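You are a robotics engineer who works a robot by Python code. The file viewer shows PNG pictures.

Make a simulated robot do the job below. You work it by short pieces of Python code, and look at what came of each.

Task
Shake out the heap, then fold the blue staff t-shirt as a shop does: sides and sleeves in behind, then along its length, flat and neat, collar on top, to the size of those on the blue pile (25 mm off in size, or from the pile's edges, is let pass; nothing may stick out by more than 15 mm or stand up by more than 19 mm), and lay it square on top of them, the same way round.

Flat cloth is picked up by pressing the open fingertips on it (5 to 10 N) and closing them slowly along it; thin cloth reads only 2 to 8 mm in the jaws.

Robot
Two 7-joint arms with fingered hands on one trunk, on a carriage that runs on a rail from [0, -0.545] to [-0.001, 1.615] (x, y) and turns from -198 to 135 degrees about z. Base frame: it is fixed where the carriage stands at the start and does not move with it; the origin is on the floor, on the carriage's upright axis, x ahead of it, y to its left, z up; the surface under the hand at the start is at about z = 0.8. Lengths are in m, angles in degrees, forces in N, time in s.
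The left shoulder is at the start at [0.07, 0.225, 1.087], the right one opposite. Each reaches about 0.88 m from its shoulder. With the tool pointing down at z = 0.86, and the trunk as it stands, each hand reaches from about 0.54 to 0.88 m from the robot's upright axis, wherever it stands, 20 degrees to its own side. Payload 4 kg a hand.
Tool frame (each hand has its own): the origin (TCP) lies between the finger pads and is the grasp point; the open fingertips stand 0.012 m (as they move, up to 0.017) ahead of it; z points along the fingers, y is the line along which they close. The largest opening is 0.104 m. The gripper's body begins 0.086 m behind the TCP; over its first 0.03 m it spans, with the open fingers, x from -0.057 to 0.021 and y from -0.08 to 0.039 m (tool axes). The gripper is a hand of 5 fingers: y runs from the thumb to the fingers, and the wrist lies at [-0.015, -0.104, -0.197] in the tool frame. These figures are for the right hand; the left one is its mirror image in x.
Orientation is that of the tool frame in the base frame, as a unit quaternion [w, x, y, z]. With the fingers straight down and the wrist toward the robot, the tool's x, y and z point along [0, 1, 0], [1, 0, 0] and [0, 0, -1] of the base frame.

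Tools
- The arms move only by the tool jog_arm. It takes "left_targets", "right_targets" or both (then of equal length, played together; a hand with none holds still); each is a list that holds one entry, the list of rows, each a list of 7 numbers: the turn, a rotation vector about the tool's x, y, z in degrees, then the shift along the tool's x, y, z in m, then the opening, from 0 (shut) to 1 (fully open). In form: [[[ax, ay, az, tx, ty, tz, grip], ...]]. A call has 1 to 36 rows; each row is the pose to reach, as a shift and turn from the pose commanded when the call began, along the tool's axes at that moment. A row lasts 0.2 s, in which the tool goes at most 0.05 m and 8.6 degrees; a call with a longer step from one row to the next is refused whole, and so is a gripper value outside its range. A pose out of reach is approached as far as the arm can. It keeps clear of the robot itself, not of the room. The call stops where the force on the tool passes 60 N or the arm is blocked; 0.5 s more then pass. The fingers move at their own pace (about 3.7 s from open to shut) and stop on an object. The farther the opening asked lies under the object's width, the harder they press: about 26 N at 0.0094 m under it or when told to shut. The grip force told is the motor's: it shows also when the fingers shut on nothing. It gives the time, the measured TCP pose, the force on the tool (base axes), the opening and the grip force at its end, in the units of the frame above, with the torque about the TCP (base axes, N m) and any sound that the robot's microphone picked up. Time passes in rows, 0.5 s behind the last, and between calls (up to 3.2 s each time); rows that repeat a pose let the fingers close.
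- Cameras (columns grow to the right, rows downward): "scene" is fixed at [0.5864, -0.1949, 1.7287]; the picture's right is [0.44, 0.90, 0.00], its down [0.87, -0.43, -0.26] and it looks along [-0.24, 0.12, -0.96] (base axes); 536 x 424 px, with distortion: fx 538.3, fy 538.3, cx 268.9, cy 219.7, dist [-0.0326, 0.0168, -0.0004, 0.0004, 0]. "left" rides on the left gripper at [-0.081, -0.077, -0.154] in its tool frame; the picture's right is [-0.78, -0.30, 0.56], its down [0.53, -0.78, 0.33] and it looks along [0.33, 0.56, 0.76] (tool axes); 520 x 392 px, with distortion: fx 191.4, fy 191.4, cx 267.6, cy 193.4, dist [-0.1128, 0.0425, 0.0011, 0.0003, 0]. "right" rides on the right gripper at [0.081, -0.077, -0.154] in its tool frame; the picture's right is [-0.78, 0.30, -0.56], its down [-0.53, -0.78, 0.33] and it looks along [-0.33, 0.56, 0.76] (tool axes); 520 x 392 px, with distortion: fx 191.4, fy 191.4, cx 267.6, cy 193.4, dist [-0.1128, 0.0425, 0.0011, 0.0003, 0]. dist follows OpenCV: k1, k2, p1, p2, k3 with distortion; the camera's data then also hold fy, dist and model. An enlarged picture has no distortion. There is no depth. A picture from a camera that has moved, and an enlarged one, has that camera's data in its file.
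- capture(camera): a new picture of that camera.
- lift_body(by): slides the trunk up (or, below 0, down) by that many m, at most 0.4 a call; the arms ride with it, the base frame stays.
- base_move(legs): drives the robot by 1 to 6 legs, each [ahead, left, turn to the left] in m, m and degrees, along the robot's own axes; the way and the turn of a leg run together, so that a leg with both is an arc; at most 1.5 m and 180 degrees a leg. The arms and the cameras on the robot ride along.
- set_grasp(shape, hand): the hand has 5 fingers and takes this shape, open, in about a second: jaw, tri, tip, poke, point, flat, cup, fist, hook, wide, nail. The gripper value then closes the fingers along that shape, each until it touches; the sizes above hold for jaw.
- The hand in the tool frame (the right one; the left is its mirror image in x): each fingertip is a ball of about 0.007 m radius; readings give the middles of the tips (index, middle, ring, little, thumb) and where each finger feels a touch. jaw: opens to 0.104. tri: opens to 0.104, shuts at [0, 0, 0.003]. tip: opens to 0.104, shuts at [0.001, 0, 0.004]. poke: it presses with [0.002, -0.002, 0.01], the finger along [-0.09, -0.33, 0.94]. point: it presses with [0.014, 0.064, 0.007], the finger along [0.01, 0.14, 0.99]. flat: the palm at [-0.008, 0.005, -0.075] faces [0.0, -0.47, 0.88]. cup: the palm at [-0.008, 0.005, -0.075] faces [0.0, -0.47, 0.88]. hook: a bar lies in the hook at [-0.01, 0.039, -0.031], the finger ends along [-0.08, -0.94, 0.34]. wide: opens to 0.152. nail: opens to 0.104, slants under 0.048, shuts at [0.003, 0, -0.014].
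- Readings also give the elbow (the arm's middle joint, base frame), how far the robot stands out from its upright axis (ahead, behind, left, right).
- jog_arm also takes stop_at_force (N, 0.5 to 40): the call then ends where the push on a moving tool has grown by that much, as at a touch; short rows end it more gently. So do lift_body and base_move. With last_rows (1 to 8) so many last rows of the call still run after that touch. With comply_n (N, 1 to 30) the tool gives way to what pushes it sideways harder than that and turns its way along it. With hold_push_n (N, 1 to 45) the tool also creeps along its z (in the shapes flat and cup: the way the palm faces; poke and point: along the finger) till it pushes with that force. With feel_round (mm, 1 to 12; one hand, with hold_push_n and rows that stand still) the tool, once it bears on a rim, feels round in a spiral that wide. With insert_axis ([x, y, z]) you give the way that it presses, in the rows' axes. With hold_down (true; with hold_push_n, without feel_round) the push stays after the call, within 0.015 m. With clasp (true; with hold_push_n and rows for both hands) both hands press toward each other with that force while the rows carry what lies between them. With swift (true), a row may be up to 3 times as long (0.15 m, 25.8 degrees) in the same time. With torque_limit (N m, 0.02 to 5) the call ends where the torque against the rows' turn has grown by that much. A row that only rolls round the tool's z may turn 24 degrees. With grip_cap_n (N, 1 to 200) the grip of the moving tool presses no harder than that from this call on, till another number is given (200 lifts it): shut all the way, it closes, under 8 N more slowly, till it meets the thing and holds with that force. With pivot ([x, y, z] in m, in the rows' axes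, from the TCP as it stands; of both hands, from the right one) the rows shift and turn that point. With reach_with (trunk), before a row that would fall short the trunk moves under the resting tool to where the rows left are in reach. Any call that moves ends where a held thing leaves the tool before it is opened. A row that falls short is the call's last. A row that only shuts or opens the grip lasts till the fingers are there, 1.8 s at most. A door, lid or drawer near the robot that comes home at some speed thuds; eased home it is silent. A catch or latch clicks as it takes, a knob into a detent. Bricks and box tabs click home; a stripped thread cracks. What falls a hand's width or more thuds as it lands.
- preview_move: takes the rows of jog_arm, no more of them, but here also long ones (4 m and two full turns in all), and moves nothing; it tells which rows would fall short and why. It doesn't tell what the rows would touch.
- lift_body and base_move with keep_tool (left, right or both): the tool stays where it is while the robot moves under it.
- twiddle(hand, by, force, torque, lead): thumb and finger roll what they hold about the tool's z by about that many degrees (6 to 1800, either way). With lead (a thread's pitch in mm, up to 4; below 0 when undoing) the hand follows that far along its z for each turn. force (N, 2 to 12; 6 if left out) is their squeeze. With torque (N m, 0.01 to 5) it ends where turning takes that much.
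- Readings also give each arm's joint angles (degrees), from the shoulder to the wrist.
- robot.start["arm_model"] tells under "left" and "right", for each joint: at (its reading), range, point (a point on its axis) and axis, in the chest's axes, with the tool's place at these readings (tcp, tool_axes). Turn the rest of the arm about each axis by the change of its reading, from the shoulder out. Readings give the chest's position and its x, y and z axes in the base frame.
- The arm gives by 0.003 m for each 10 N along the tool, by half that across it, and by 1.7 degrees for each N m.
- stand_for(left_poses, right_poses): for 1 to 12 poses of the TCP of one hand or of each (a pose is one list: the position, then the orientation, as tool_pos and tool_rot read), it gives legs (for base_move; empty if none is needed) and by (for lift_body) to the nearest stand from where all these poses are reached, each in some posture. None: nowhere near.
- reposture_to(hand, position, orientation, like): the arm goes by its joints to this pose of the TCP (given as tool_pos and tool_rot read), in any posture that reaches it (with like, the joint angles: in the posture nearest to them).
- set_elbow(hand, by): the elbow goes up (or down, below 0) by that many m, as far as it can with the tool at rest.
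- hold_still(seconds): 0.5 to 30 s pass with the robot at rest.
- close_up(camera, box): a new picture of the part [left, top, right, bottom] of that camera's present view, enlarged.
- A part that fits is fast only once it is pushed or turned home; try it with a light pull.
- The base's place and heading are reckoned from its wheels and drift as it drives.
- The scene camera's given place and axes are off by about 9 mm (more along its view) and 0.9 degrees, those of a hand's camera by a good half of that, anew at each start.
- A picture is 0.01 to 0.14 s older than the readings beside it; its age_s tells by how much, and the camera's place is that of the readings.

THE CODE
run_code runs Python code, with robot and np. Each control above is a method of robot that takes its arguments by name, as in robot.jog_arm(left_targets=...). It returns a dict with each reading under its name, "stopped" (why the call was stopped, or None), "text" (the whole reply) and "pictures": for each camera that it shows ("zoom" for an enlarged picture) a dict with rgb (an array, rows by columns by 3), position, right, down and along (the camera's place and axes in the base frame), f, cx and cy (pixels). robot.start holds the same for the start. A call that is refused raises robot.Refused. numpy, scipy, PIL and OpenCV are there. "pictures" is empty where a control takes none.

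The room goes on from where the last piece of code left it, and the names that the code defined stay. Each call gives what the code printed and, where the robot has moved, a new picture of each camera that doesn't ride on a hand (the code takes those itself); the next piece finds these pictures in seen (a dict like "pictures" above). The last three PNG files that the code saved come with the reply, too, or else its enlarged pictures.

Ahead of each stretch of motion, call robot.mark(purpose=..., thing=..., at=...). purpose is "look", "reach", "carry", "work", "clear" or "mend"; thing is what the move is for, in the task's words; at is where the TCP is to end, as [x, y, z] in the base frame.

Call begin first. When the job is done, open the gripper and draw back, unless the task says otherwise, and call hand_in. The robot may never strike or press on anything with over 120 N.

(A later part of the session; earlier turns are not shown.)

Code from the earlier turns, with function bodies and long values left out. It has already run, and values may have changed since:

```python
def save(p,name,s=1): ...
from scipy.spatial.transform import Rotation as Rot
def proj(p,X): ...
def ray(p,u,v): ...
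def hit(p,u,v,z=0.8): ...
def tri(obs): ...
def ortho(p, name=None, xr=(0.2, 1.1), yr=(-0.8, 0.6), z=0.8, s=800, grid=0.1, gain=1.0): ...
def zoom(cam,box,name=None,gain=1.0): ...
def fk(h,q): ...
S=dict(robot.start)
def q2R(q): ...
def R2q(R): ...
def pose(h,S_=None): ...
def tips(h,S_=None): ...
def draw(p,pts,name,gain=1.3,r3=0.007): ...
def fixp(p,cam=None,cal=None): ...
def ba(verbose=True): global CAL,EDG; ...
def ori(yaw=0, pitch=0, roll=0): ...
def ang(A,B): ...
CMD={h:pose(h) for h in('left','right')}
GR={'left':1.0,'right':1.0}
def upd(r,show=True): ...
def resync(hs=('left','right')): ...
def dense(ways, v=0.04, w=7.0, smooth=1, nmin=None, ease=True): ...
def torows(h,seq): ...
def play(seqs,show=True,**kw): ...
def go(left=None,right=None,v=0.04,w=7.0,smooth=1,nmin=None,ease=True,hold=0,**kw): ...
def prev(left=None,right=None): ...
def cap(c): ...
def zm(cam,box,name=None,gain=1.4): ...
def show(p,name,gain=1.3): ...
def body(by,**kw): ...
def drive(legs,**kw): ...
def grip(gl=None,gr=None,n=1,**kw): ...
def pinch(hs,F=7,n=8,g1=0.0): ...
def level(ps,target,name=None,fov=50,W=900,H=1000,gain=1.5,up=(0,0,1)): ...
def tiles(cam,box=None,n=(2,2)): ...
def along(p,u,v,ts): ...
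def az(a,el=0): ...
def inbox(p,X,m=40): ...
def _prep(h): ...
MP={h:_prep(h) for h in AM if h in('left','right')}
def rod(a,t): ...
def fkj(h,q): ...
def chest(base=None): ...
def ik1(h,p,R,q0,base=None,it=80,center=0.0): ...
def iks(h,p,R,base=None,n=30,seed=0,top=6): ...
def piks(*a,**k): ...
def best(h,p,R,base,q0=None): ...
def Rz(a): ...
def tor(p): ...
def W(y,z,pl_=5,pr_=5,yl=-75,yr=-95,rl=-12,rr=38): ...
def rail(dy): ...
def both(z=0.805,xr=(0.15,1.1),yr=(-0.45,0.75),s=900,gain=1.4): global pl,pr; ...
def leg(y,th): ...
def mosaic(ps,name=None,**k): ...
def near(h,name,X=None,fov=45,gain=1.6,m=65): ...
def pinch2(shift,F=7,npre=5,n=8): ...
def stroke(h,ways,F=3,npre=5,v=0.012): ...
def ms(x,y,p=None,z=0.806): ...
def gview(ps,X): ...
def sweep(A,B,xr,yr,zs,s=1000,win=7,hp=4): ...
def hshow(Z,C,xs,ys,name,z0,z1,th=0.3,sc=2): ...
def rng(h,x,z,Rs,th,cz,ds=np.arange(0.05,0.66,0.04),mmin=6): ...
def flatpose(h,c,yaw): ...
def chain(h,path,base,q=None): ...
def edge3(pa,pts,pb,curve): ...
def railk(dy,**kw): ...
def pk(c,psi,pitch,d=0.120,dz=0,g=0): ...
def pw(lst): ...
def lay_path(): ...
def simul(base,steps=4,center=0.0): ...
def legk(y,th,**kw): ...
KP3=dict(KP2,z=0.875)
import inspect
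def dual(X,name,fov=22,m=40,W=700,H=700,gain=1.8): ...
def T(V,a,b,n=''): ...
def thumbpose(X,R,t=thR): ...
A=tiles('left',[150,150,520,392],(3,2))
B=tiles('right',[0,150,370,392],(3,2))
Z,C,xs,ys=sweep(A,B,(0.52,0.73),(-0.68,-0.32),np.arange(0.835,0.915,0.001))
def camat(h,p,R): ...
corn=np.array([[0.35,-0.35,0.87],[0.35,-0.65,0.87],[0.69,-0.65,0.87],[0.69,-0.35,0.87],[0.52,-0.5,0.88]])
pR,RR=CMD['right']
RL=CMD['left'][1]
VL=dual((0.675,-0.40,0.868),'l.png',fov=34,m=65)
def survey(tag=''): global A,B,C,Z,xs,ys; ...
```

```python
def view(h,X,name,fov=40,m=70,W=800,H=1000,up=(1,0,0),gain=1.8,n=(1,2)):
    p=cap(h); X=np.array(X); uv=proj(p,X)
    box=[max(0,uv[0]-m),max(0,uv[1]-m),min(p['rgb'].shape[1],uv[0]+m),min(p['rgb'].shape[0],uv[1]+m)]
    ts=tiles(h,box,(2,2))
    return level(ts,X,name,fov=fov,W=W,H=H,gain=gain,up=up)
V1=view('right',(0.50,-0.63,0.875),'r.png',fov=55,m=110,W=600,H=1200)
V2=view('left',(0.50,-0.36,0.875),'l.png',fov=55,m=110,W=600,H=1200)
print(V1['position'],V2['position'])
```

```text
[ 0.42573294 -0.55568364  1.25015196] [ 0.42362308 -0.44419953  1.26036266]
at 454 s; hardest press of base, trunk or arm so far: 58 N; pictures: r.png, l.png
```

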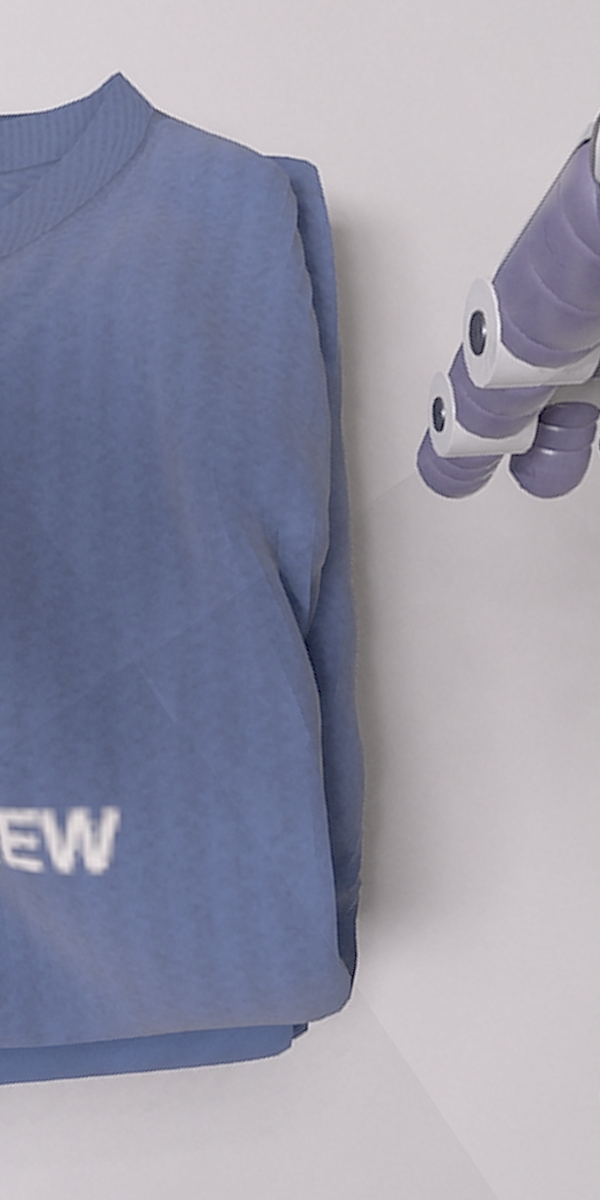

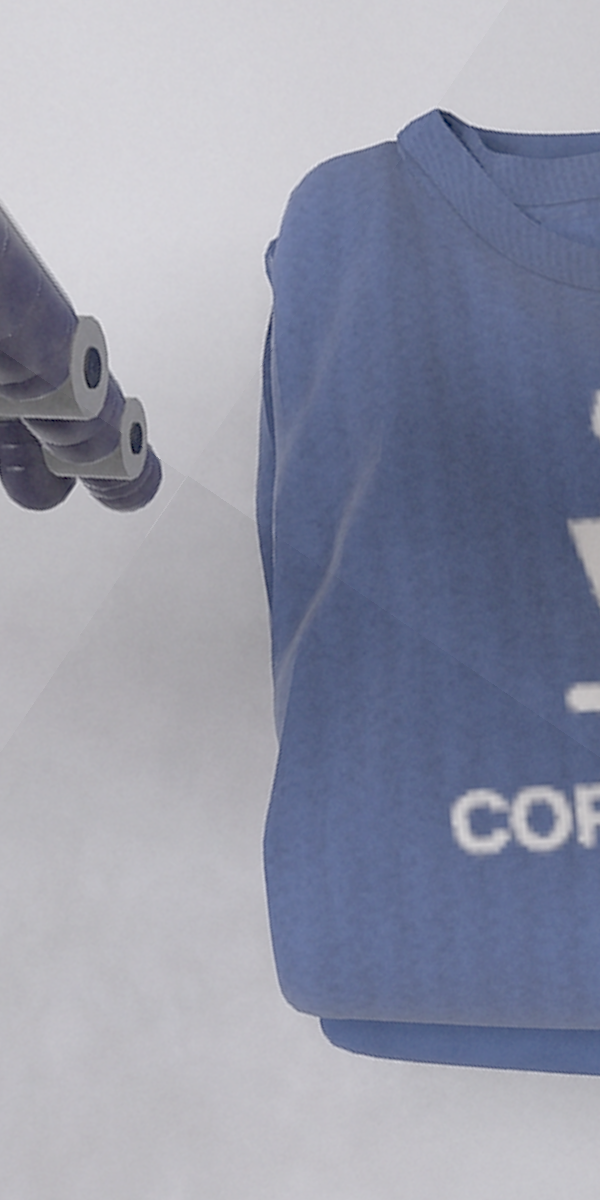

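```python
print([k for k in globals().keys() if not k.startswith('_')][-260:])
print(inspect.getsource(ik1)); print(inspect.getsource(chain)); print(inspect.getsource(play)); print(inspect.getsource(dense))
BS=(-0.272,-10.9,1.148)
for h,cs in(('left',[(0.41,-0.39),(0.52,-0.39),(0.62,-0.39),(0.39,-0.5),(0.48,-0.5),(0.39,-0.59)]),('right',[(0.41,-0.6),(0.52,-0.6),(0.60,-0.6),(0.48,-0.5)])):
    for c in cs:
        for yw in([0,-30,-60,-90] if h=='left' else [-20,0,20,40]):
            p,R=flatpose(h,(c[0],c[1],0.89),yw); m,q,el=best(h,p,R,BS)
            print(h,c,yw,np.round(m,1),np.round(q),np.round(el,2))
```

```text
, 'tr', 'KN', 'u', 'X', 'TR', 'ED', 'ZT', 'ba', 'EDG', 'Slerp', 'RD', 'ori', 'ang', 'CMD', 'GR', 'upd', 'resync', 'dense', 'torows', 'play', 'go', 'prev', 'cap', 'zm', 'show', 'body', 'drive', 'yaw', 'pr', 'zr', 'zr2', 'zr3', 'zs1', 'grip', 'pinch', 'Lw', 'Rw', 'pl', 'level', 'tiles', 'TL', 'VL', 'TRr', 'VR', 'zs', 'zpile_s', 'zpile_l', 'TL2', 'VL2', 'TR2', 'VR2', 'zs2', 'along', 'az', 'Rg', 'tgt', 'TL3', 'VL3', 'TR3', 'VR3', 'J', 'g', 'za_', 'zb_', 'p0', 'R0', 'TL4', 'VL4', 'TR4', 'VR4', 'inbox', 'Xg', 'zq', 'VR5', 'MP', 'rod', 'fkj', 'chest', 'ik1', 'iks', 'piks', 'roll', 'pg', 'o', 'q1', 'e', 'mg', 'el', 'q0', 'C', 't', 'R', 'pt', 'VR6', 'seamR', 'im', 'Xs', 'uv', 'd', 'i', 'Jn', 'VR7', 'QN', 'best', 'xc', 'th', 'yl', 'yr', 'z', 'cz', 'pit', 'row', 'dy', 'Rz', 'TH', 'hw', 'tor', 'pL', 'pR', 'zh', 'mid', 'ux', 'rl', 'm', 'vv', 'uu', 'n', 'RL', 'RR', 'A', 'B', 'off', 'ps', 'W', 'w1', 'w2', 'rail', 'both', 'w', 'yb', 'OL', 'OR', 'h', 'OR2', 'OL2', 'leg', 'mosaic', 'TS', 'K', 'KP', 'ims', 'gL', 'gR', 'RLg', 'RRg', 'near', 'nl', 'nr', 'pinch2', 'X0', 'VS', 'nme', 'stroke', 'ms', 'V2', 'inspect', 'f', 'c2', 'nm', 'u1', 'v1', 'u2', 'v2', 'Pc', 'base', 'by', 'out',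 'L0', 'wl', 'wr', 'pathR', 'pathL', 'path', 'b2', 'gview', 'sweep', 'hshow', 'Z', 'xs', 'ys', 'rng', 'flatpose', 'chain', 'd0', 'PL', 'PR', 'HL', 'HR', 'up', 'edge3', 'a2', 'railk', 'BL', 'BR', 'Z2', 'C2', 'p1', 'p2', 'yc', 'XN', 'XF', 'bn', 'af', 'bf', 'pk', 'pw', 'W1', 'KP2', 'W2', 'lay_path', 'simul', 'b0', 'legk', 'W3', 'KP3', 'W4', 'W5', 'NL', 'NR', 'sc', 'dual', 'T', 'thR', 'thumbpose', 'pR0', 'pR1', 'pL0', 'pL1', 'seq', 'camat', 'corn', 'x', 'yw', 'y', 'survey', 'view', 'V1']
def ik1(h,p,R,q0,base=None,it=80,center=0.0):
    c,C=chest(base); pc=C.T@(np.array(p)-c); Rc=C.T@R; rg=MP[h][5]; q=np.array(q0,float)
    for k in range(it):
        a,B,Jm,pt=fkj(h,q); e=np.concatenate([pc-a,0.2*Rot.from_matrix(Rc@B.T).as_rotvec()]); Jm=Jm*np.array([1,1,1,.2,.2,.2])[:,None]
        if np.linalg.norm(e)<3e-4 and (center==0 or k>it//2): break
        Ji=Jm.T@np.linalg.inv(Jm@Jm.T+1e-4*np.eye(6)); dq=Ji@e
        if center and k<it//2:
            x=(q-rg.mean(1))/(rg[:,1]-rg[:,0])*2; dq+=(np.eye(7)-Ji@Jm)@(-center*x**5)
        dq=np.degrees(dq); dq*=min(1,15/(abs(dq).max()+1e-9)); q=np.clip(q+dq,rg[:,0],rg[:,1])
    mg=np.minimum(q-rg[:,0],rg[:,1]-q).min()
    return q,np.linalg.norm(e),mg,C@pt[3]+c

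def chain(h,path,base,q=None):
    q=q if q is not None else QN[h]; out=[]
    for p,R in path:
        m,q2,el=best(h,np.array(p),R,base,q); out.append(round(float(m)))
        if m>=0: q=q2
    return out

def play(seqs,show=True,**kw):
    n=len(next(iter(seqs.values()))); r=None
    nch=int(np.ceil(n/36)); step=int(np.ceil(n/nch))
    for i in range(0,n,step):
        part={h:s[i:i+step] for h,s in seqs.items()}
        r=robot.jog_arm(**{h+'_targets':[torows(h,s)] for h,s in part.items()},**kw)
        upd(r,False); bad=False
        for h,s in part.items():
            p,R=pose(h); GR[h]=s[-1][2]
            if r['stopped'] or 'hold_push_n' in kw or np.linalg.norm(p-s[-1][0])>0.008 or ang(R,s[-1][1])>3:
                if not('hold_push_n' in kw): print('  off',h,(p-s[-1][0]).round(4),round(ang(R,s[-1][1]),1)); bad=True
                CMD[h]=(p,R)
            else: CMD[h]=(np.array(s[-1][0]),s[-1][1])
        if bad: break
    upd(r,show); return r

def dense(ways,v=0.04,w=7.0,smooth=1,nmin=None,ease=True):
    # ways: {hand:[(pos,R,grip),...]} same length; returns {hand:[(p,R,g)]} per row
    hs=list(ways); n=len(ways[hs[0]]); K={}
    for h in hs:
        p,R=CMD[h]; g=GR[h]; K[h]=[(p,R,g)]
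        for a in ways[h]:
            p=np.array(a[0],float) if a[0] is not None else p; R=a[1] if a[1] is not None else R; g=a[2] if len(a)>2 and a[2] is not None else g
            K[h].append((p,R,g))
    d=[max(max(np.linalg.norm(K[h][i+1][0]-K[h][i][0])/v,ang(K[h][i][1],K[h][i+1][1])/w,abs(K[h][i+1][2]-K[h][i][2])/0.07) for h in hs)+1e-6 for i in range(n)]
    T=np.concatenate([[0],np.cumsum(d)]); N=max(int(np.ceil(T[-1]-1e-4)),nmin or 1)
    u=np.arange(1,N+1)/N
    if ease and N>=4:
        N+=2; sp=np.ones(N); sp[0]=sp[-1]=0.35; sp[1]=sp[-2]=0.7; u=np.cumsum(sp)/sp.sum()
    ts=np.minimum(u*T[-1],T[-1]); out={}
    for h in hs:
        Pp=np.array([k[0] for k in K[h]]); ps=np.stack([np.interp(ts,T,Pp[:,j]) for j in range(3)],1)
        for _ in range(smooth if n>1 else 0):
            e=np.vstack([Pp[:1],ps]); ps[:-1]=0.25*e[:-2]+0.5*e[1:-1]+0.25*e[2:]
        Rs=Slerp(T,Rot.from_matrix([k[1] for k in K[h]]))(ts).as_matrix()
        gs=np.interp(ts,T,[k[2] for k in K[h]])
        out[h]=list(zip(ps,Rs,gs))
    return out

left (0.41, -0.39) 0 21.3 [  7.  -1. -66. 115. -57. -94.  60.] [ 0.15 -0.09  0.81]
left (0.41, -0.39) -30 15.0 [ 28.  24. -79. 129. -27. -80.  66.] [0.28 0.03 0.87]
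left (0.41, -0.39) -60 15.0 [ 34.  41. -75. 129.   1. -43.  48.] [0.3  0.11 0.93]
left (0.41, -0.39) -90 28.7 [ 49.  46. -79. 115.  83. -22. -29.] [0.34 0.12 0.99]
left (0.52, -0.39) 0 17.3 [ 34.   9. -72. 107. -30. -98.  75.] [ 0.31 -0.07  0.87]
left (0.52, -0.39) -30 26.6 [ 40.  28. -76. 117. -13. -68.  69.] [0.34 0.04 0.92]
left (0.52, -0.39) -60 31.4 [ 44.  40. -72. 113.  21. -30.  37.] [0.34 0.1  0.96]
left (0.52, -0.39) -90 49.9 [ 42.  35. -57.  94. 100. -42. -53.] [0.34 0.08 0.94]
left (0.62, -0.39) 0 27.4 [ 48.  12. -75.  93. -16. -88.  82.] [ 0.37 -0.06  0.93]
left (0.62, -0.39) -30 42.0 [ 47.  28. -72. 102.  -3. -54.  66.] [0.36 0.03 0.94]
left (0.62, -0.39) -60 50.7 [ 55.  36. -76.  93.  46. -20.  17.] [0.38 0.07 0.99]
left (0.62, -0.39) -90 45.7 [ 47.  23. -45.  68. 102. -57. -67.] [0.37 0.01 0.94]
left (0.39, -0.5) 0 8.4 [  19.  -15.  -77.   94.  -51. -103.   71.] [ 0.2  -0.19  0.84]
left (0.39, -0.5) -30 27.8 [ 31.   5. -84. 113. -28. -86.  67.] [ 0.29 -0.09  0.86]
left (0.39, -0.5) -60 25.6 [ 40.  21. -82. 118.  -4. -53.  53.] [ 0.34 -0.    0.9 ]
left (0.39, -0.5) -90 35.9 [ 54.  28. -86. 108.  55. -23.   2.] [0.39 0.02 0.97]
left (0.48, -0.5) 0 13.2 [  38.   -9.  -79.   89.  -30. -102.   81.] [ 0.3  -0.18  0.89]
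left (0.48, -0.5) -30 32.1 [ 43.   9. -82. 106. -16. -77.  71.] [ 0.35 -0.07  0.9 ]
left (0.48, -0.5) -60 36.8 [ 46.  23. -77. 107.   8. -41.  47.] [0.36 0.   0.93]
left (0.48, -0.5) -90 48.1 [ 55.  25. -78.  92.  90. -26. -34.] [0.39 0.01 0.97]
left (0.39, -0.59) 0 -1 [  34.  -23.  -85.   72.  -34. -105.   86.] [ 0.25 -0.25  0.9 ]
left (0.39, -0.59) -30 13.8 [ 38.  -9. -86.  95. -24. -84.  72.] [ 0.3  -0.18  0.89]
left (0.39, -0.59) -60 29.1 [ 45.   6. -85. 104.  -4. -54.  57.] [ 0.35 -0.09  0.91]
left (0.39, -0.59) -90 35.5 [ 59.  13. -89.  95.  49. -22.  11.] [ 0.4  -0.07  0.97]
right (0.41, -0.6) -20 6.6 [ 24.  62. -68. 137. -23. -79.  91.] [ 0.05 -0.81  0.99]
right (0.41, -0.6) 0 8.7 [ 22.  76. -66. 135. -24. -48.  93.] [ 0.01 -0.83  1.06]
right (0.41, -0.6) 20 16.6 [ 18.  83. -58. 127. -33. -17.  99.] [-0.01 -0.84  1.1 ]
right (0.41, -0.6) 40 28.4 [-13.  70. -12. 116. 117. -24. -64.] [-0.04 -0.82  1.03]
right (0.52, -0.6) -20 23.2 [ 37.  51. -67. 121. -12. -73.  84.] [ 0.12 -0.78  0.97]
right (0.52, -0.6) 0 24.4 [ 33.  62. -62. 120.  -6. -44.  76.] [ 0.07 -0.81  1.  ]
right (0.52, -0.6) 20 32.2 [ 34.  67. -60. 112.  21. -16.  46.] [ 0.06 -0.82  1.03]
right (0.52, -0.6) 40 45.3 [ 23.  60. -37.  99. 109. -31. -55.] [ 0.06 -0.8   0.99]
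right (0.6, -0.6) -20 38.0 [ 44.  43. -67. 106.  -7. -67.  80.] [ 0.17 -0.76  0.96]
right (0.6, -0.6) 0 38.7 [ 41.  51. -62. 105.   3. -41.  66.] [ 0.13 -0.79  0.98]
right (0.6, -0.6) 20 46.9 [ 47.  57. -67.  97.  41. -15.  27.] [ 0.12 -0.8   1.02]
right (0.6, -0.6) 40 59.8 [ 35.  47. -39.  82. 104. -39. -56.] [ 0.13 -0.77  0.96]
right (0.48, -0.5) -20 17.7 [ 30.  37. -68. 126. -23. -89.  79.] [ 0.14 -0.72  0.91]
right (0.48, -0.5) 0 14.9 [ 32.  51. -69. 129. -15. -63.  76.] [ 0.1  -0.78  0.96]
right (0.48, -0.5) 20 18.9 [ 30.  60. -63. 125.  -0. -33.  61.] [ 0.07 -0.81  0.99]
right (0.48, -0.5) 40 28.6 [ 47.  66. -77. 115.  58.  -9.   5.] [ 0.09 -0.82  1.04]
at 454 s; hardest press of base, trunk or arm so far: 58 N; pictures: none, as the robot has not moved
```

```python
ft=np.array([0,0.8821,0.4710]); nt=np.array([0,-0.4710,0.8821]); Mt=np.stack([np.array([1.,0,0]),ft,nt],1)
def handR(f,n):
    f=np.array(f,float); f/=np.linalg.norm(f); n=np.array(n,float); n-=f*(n@f); n/=np.linalg.norm(n)
    return np.stack([np.cross(f,n),f,n],1)@Mt.T
def sidepose(h,c,al,yaw=1.5,lean=0):
    s=1 if h=='right' else -1
    a=np.radians(al); Rz_=Rot.from_euler('z',yaw,degrees=True).as_matrix()@Rot.from_euler('x',-s*lean,degrees=True).as_matrix()
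    R=Rz_@handR((np.cos(a),0,-np.sin(a)),(0,s,0)); off=np.array([-0.006*s,0.05,-0.051])
    return np.array(c)-R@off,R
print(MP['left'][5])
for cz in(1.148,1.22):
  for h,y in(('left',-0.335),('right',-0.655)):
    for x in(0.43,0.58):
        for al in(25,40,55,70):
            p,R=sidepose(h,(x,y,0.885),al); m,q,el=best(h,p,R,(-0.272,-10.9,cz))
            print(cz,h,x,al,np.round(m,1),np.round(q),np.round(el,2),round(ang(R,CMD[h][1])))
```

```text
[[ -66.  170.]
 [ -23.  147.]
 [-147.  147.]
 [   2.  144.]
 [-164.  164.]
 [-115.  115.]
 [-172.  172.]]
1.148 left 0.43 25 13.6 [ -9.   2. -46. 130. -35. -61. 128.] [ 0.07 -0.06  0.81] 95
1.148 left 0.43 40 11.1 [ -2.  -2. -42. 133. -21. -80. 125.] [ 0.11 -0.09  0.81] 94
1.148 left 0.43 55 12.3 [  8.  -4. -38. 132.  -6. -99. 130.] [ 0.17 -0.11  0.81] 94
1.148 left 0.43 70 5.1 [  22.    2.  -37.  127.   17. -110.  147.] [ 0.25 -0.09  0.84] 96
1.148 left 0.58 25 24.4 [ 11.   1. -32. 113. -15. -57. 122.] [ 0.19 -0.08  0.82] 95
1.148 left 0.58 40 24.9 [ 19.   2. -31. 113.  -2. -75. 125.] [ 0.24 -0.09  0.83] 94
1.148 left 0.58 55 26.6 [ 29.   5. -31. 109.  14. -88. 133.] [ 0.29 -0.08  0.86] 94
1.148 left 0.58 70 21.6 [ 41.  11. -37. 101.  35. -93. 145.] [ 0.35 -0.05  0.9 ] 96
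1.148 right 0.43 25 21.5 [ -1.  83. -32. 122.  67.   1. 100.] [-0.02 -0.84  1.1 ] 94
1.148 right 0.43 40 20.6 [ 29.  85. -54. 123.  83. -18.  97.] [-0.01 -0.84  1.11] 92
1.148 right 0.43 55 23.6 [ 36.  80. -50. 120.  89. -42. 101.] [ 0.02 -0.84  1.1 ] 91
1.148 right 0.43 70 30.1 [ 46.  72. -52. 114.  93. -64. 107.] [ 0.06 -0.84  1.07] 93
1.148 right 0.58 25 45.2 [ 34.  59. -48.  99.  89. -20.  74.] [ 0.09 -0.81  1.  ] 94
1.148 right 0.58 40 46.5 [ 40.  56. -45.  97.  82. -41.  88.] [ 0.11 -0.8   1.  ] 92
1.148 right 0.58 55 52.2 [ 49.  52. -48.  92.  84. -59.  95.] [ 0.15 -0.8   1.01] 91
1.148 right 0.58 70 41.8 [ 61.  48. -56.  82.  89. -73.  98.] [ 0.19 -0.78  1.04] 93
1.22 left 0.43 25 23.1 [-16.   2. -40. 121. -39. -45. 132.] [ 0.03 -0.05  0.89] 95
1.22 left 0.43 40 18.9 [-10.   1. -40. 125. -22. -65. 127.] [ 0.07 -0.07  0.88] 94
1.22 left 0.43 55 18.4 [ -1.  -1. -37. 126.  -8. -83. 128.] [ 0.11 -0.08  0.88] 94
1.22 left 0.43 70 17.1 [  9.   1. -34. 122.   9. -98. 137.] [ 0.18 -0.08  0.89] 96
1.22 left 0.58 25 22.9 [  5.  -0. -29. 104. -18. -43. 122.] [ 0.15 -0.08  0.88] 95
1.22 left 0.58 40 24.6 [ 12.   2. -30. 106.  -4. -62. 123.] [ 0.2  -0.08  0.89] 94
1.22 left 0.58 55 26.6 [ 21.   4. -30. 103.  10. -78. 128.] [ 0.25 -0.08  0.91] 94
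1.22 left 0.58 70 28.8 [ 32.   9. -34.  97.  28. -86. 138.] [ 0.31 -0.06  0.94] 96
1.22 right 0.43 25 30.5 [  6.  76. -46. 114.  49.   6. 109.] [-0.01 -0.83  1.12] 94
1.22 right 0.43 40 27.8 [ 26.  79. -60. 116.  79. -12.  92.] [ 0.01 -0.84  1.15] 92
1.22 right 0.43 55 29.1 [ 30.  75. -54. 115.  84. -35.  98.] [ 0.02 -0.84  1.14] 91
1.22 right 0.43 70 34.3 [ 38.  69. -54. 110.  88. -56. 103.] [ 0.06 -0.83  1.12] 93
1.22 right 0.58 25 53.6 [ 26.  52. -44.  90.  99. -18.  54.] [ 0.08 -0.78  1.03] 94
1.22 right 0.58 40 53.1 [ 36.  53. -49.  91.  85. -33.  80.] [ 0.11 -0.79  1.05] 92
1.22 right 0.58 55 57.4 [ 43.  50. -49.  87.  83. -52.  89.] [ 0.14 -0.78  1.06] 91
1.22 right 0.58 70 47.0 [ 53.  45. -55.  78.  86. -68.  93.] [ 0.19 -0.77  1.08] 93
at 454 s; hardest press of base, trunk or arm so far: 58 N; pictures: none, as the robot has not moved
```

```python
robot.mark(purpose='reach',thing='blue staff t-shirt (flat hands to square and pat it)',at=[0.44,-0.63,1.09])
for h in('left','right'):
    r=robot.set_grasp(shape='flat',hand=h); upd(r,False); GR[h]=1.0
for h in('left','right'):
    t=np.array(S[h+'_fingertips']); print(h,t.tolist()); print(np.round(t@Mt,3))
print(np.round(np.array([-0.008,0.005,-0.075])@Mt,3),np.round(np.array([-0.015,-0.104,-0.197])@Mt,3),np.round(np.array([0.081,-0.077,-0.154])@Mt,3))
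show(cap('left'),'l.png'); show(cap('right'),'r.png')
```

```text
left [[-0.012, 0.0957, -0.0241], [0.0109, 0.1072, -0.0192], [0.0335, 0.0985, -0.0245], [0.0546, 0.0743, -0.0359], [-0.0411, 0.0571, -0.0471]]
[[-0.012  0.073 -0.066]
 [ 0.011  0.086 -0.067]
 [ 0.034  0.075 -0.068]
 [ 0.055  0.049 -0.067]
 [-0.041  0.028 -0.068]]
right [[0.0114, 0.0948, -0.0216], [-0.0098, 0.1021, -0.0137], [-0.0323, 0.0948, -0.0212], [-0.053, 0.0703, -0.0304], [0.0479, 0.0525, -0.0446]]
[[ 0.011  0.073 -0.064]
 [-0.01   0.084 -0.06 ]
 [-0.032  0.074 -0.063]
 [-0.053  0.048 -0.06 ]
 [ 0.048  0.025 -0.064]]
[-0.008 -0.031 -0.069] [-0.015 -0.185 -0.125] [ 0.081 -0.14  -0.1  ]
at 456 s; hardest press of base, trunk or arm so far: 58 N; pictures: scene, l.png, r.png
```

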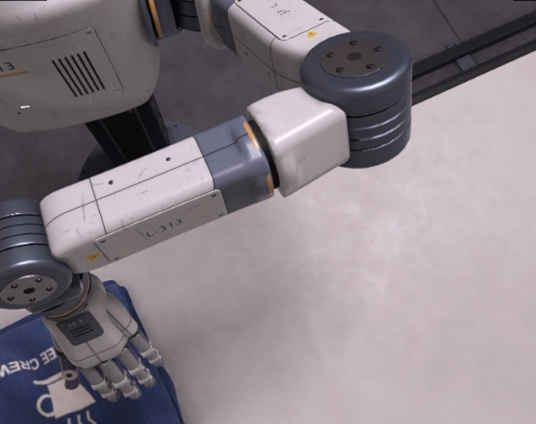

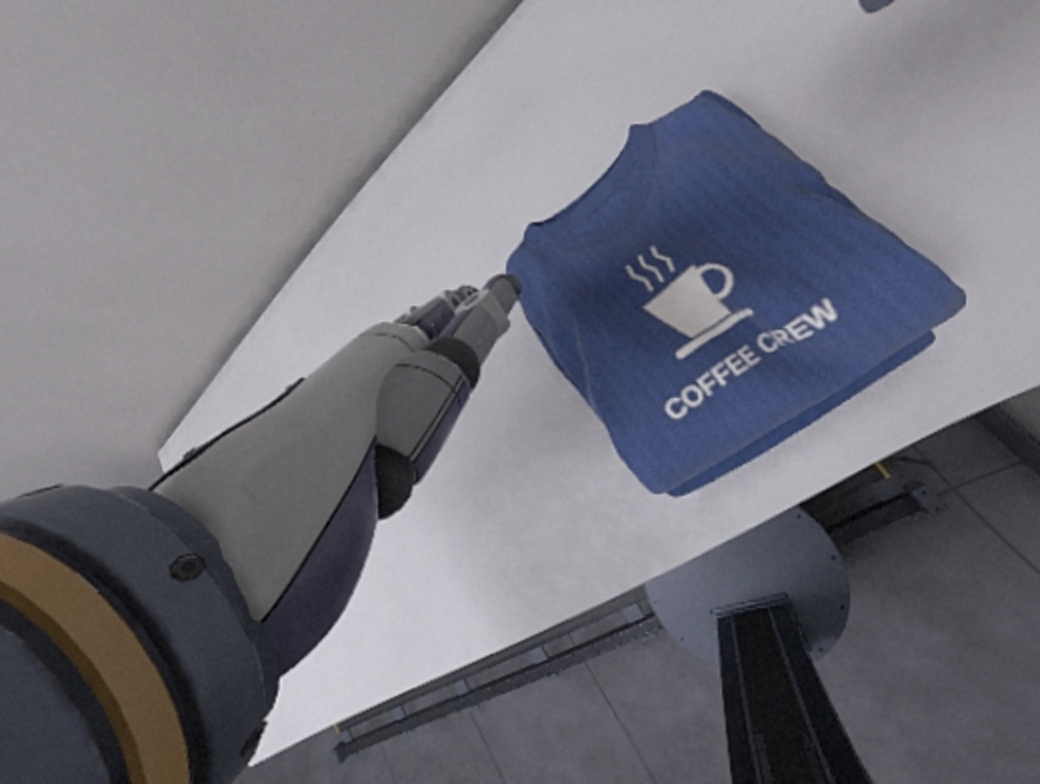

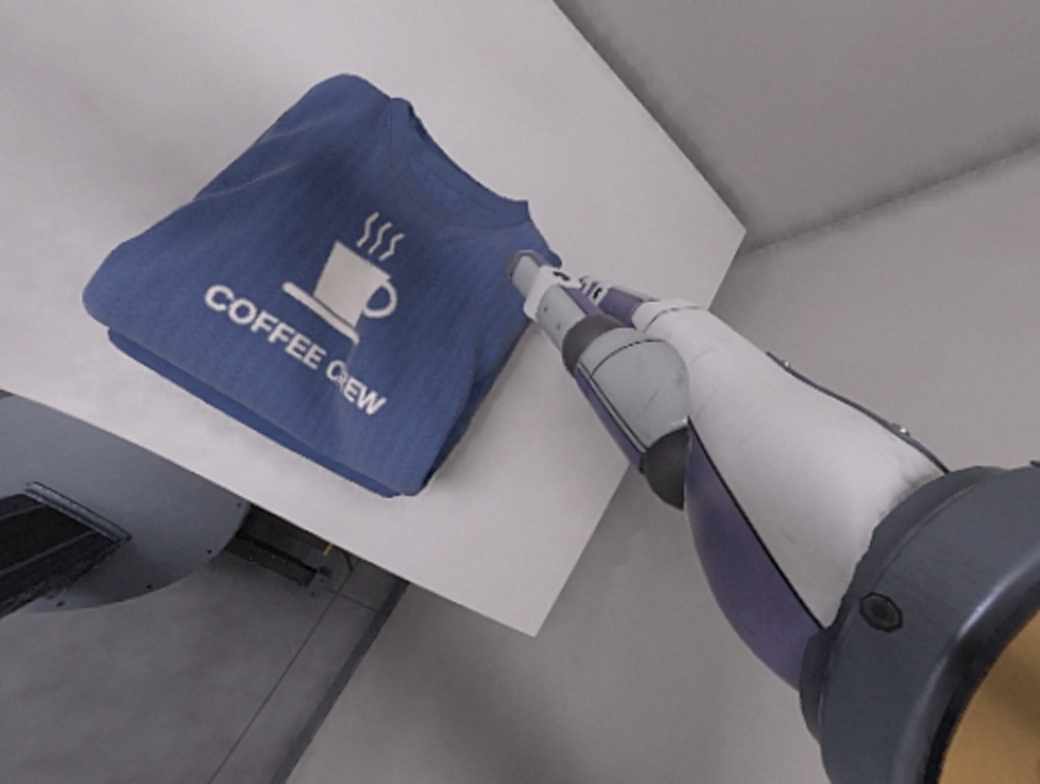

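```python
def tuckL(tip,sl,yaw=-88.5):
    R=ori(yaw,28.1-sl); return np.array(tip)-R@np.array([0.0109,0.1072,-0.0192]),R
for x in(0.44,0.53,0.60):
    for sl in(45,60,75,88):
        p,R=tuckL((x,-0.335,0.85),sl); m,q,el=best('left',p,R,BS); print(x,sl,np.round(m,1),np.round(q),np.round(el,2))
for x in (0.455,0.585):
    p,R=sidepose('right',(x,-0.68,0.877),28); m,q,el=best('right',p,R,BS,np.array(S['right_joint angles'])); print(x,np.round(p,3),np.round(m,1),np.round(q),np.round(el,2))
```

```text
0.44 45 22.2 [ 69.  48. -78. 122.  78. -74.  -6.] [0.38 0.13 1.06]
0.44 60 27.2 [ 86.  38. -92. 117.  85. -83.   2.] [0.42 0.07 1.13]
0.44 75 26.3 [  98.   24. -103.  108.   95.  -89.    5.] [ 0.44 -0.01  1.19]
0.44 88 20.3 [ 103.   12. -110.   98.  103.  -95.    5.] [ 0.44 -0.08  1.22]
0.53 45 40.5 [ 71.  44. -76. 103.  84. -74. -21.] [0.39 0.11 1.07]
0.53 60 31.5 [ 85.  35. -89.  99.  87. -83. -14.] [0.43 0.05 1.12]
0.53 75 24.2 [  95.   22. -101.   90.   93.  -91.  -11.] [ 0.45 -0.02  1.17]
0.53 88 17.3 [ 100.   11. -109.   80.   99.  -98.  -11.] [ 0.45 -0.08  1.2 ]
0.6 45 39.2 [ 73.  38. -75.  87.  87. -76. -32.] [0.41 0.08 1.07]
0.6 60 30.5 [ 85.  30. -88.  82.  88. -84. -26.] [0.44 0.03 1.12]
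0.6 75 22.5 [ 93.  18. -99.  73.  91. -92. -23.] [ 0.45 -0.04  1.16]
0.6 88 14.8 [  96.    7. -106.   61.   93. -100.  -25.] [ 0.45 -0.11  1.18]
0.455 [ 0.438 -0.612  0.892] 28.3 [  7.  80. -35. 116. 116.  -8.  52.] [-0.01 -0.84  1.08]
0.585 [ 0.568 -0.612  0.892] 49.8 [ 43.  62. -59.  94. 104. -19.  64.] [ 0.1  -0.82  1.03]
at 456 s; hardest press of base, trunk or arm so far: 58 N; pictures: none, as the robot has not moved
```

```python
resync()
pa,Ra=sidepose('right',(0.455,-0.695,0.96),35); pb,Rb=sidepose('right',(0.455,-0.69,0.879),28)
la,La=tuckL((0.50,-0.30,0.92),80); lb,Lb=tuckL((0.50,-0.312,0.832),85)
prev(left=[(la,La,1),(lb,Lb,1)],right=[(pa,Ra,1),(pb,Rb,1)])
robot.mark(purpose='reach',thing='blue staff t-shirt (side edges)',at=[float(v) for v in pb])
r=go(left=[(la,La,1)],right=[(pa,Ra,1)],v=0.035,w=7.5)
print(S['left_elbow'],S['right_elbow']); print(np.round(tips('left'),3),np.round(tips('right'),3))
```

```text
every row is in reach
left fingertips at the last pose, as now bent (base frame): [[0.477, -0.311, 0.844], [0.5, -0.312, 0.833], [0.522, -0.311, 0.842], [0.544, -0.308, 0.868], [0.448, -0.31, 0.889]]
right fingertips at the last pose, as now bent (base frame): [[0.51, -0.682, 0.87], [0.509, -0.68, 0.846], [0.49, -0.683, 0.831], [0.458, -0.681, 0.824], [0.484, -0.684, 0.925]]
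t 459.5 stopped None base [0.0004, -0.2723, -10.9] chest z 1.1471
  left [0.4873, -0.2195, 0.9924] F [-0.9, -0.5, 0.7] gap 0.0 gf 0.0 q [103.9, 24.9, -99.5, 97.0, 100.4, -99.9, -7.2]
  right [0.4402, -0.6262, 0.9767] F [-0.4, -0.3, 0.5] gap 0.0 gf 0.1 q [70.1, 89.5, -84.4, 119.3, 110.0, -21.6, 74.6]
[0.439, 0.003, 1.22] [-0.018, -0.841, 1.141]
[[ 0.477 -0.298  0.932]
 [ 0.5   -0.3    0.92 ]
 [ 0.522 -0.299  0.93 ]
 [ 0.543 -0.292  0.956]
 [ 0.448 -0.293  0.977]] [[ 0.508 -0.688  0.944]
 [ 0.505 -0.687  0.921]
 [ 0.485 -0.692  0.908]
 [ 0.451 -0.69   0.904]
 [ 0.487 -0.693  0.994]]
at 459 s; hardest press of base, trunk or arm so far: 58 N; pictures: scene
```

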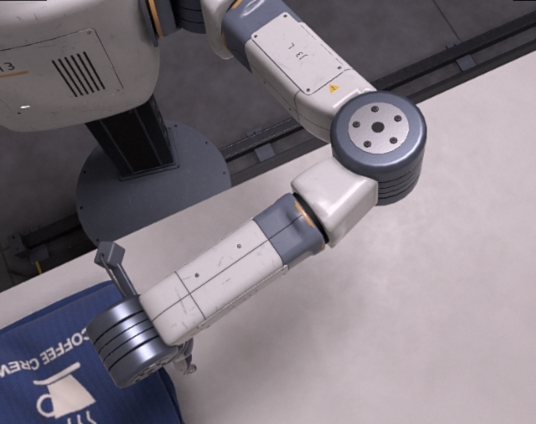

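```python
r=go(left=[(lb,Lb,1)],right=[(pb,Rb,1)],v=0.022,w=5)
print(S['left_elbow'],S['right_elbow']); print(np.round(tips('left'),3),np.round(tips('right'),3))
V1=view('right',(0.49,-0.635,0.875),'r.png',fov=75,m=170,W=1200,H=1000,up=(0,0,1))
V2=view('left',(0.50,-0.35,0.87),'l.png',fov=65,m=140,W=1200,H=1000,up=(0,0,1))
print(V1['position'],V2['position'])
```

```text
t 461.2 stopped None base [0.0004, -0.2723, -10.9] chest z 1.1477
  left [0.4873, -0.2386, 0.9111] F [-1.1, -0.1, 1.1] gap 0.0 gf 0.1 q [96.5, 18.2, -105.3, 92.3, 94.1, -96.1, -4.8]
  right [0.4386, -0.6212, 0.8943] F [-0.6, -0.5, 1.2] gap 0.0 gf 0.0 q [37.9, 84.1, -68.5, 114.0, 163.7, -6.9, 7.7]
[0.45, -0.038, 1.179] [-0.001, -0.84, 1.11]
[[ 0.477 -0.312  0.844]
 [ 0.5   -0.313  0.832]
 [ 0.523 -0.312  0.842]
 [ 0.544 -0.308  0.869]
 [ 0.448 -0.31   0.889]] [[ 0.51  -0.683  0.869]
 [ 0.51  -0.681  0.847]
 [ 0.492 -0.686  0.831]
 [ 0.459 -0.683  0.823]
 [ 0.484 -0.688  0.916]]
[ 0.35881579 -0.72049491  1.02240576] [ 0.4054966  -0.32917302  1.05783332]
at 461 s; hardest press of base, trunk or arm so far: 58 N; pictures: scene, r.png, l.png
```

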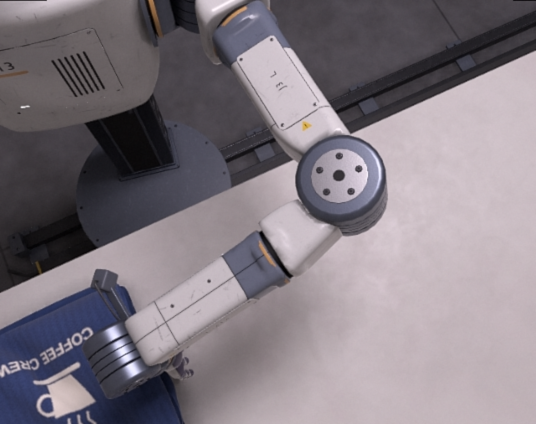

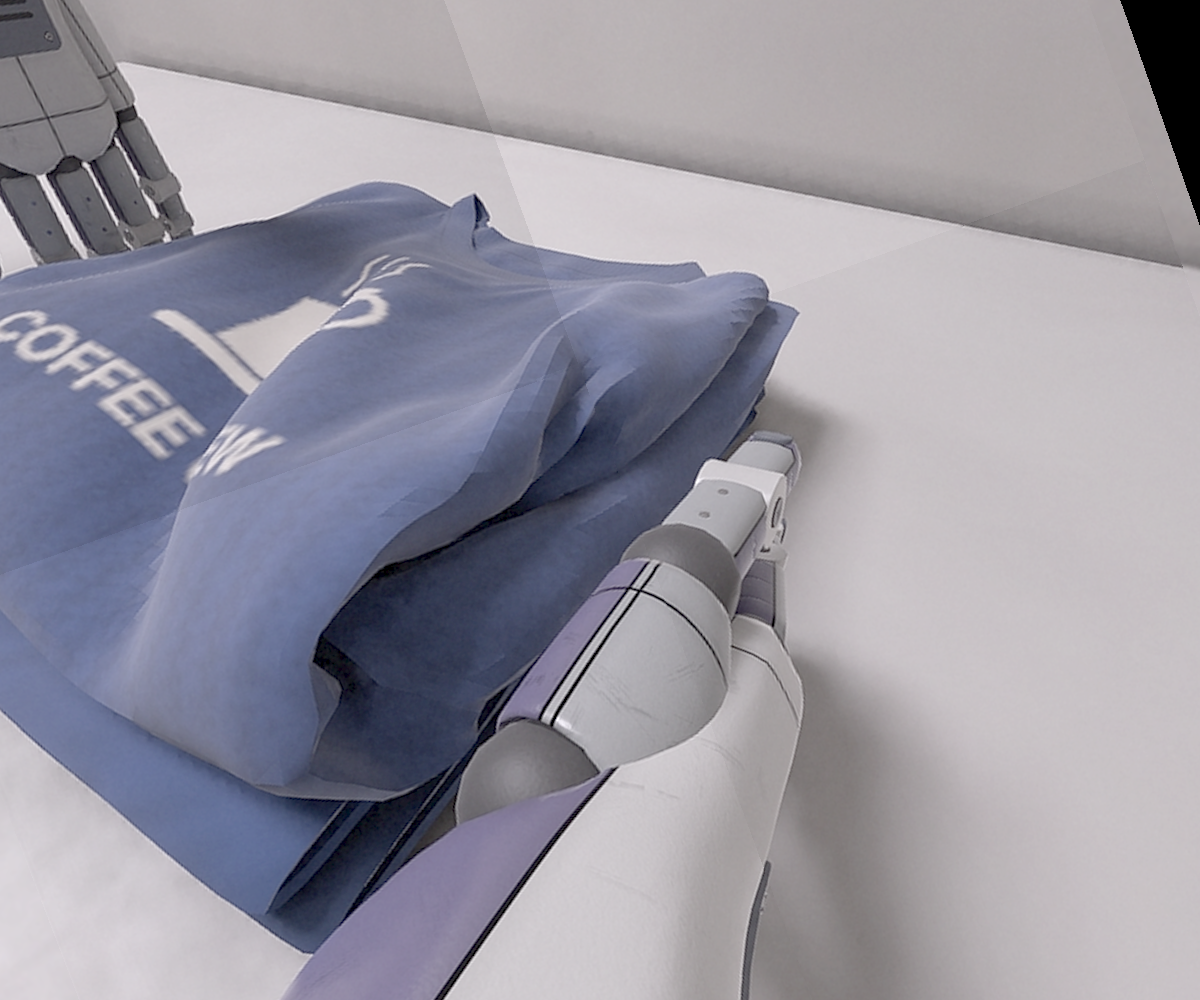

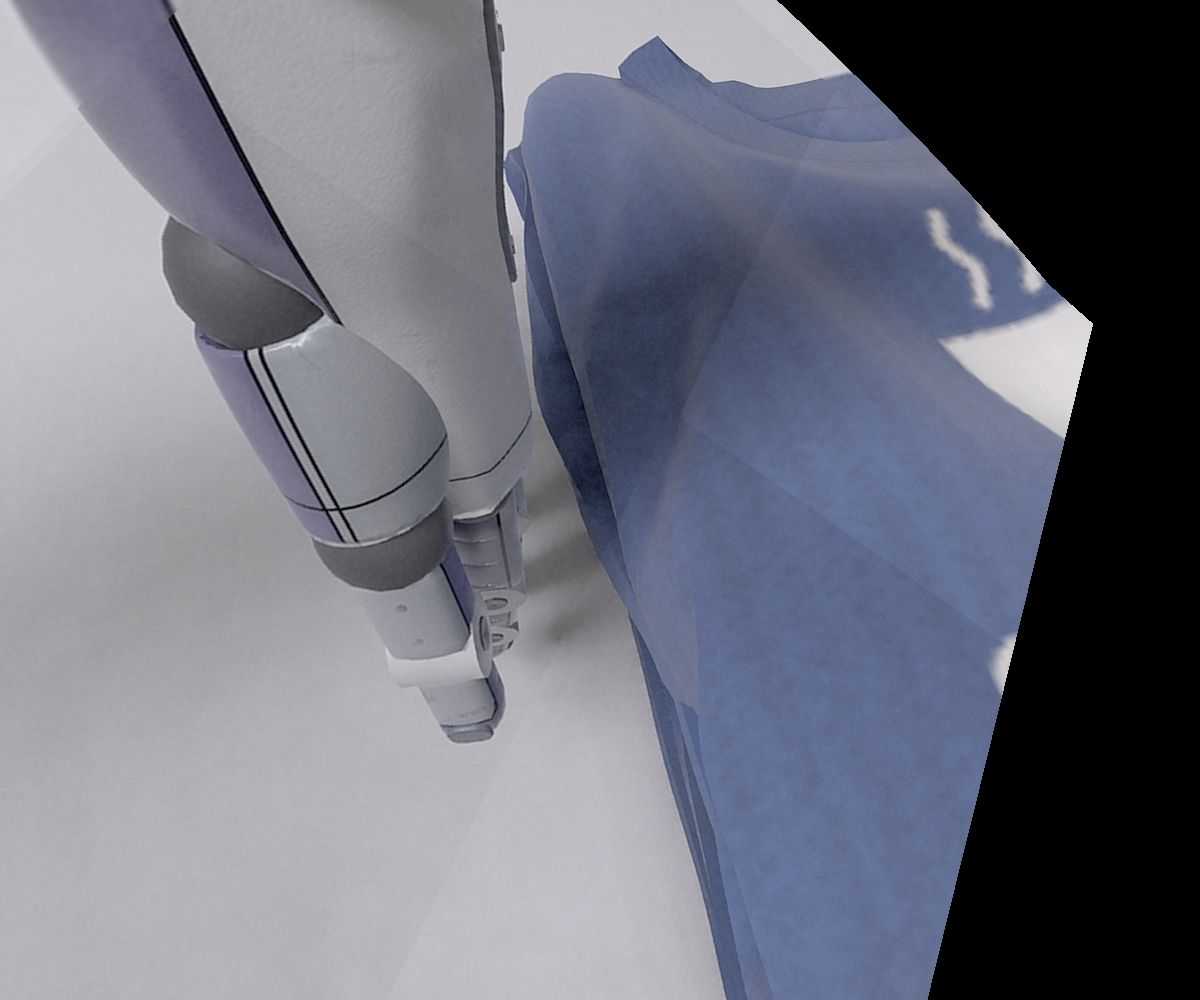

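```python
pc,Rc=sidepose('right',(0.455,-0.655,0.884),26,lean=8); pd,Rd=sidepose('right',(0.455,-0.636,0.884),26,lean=8)
lc,Lc=tuckL((0.50,-0.332,0.832),90); ld,Ld=tuckL((0.50,-0.348,0.832),90)
print(np.round(pd+np.array(S['right_fingertips'])@Rd.T,3))
robot.mark(purpose='work',thing='blue staff t-shirt (square its sides to the pile)',at=[float(v) for v in pd])
r=go(left=[(lc,Lc,1),(ld,Ld,1)],right=[(pc,Rc,1),(pd,Rd,1)],v=0.005,w=2,ease=False,stop_at_force=3.5)
print(np.round(tips('left'),3),np.round(tips('right'),3),S['left_touch'],S['right_touch'])
V1=view('right',(0.49,-0.62,0.875),'r.png',fov=75,m=170,W=1200,H=1000,up=(0,0,1))
V2=view('left',(0.50,-0.37,0.87),'l.png',fov=65,m=140,W=1200,H=1000,up=(0,0,1))
```

```text
[[ 0.51  -0.631  0.875]
 [ 0.511 -0.632  0.852]
 [ 0.493 -0.64   0.837]
 [ 0.46  -0.638  0.828]
 [ 0.482 -0.629  0.921]]
  off left [ 0.0004  0.0072 -0.0006] 0.2
  off right [-0.0003 -0.0064 -0.0003] 0.2
t 464.2 stopped stopped in row 12 (left hand): the force on the tool changed by as much as was asked; the commanded pose now lies on the row's line, as far along as the tool got base [0.0004, -0.2723, -10.9] chest z 1.1489
  left [0.4877, -0.2737, 0.9169] F [-1.2, 1.4, 0.7] gap 0.0 gf 0.1 q [95.5, 9.0, -105.7, 82.9, 95.2, -101.1, -5.0]
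  right [0.4375, -0.573, 0.8882] F [-0.6, -0.3, 0.9] gap 0.0 gf 0.1 q [84.4, 80.3, -119.6, 122.4, 152.3, 10.3, 15.0]
[[ 0.478 -0.34   0.844]
 [ 0.5   -0.341  0.832]
 [ 0.523 -0.34   0.841]
 [ 0.544 -0.339  0.868]
 [ 0.449 -0.343  0.888]] [[ 0.511 -0.642  0.877]
 [ 0.511 -0.643  0.851]
 [ 0.492 -0.646  0.837]
 [ 0.46  -0.648  0.827]
 [ 0.481 -0.636  0.921]] [[-0.0051, 0.0119, 0.0122], None, None, None, None] [None, None, None, None, [0.0031, -0.036, 0.0128]]
at 465 s; hardest press of base, trunk or arm so far: 58 N; pictures: scene, r.png, l.png
```

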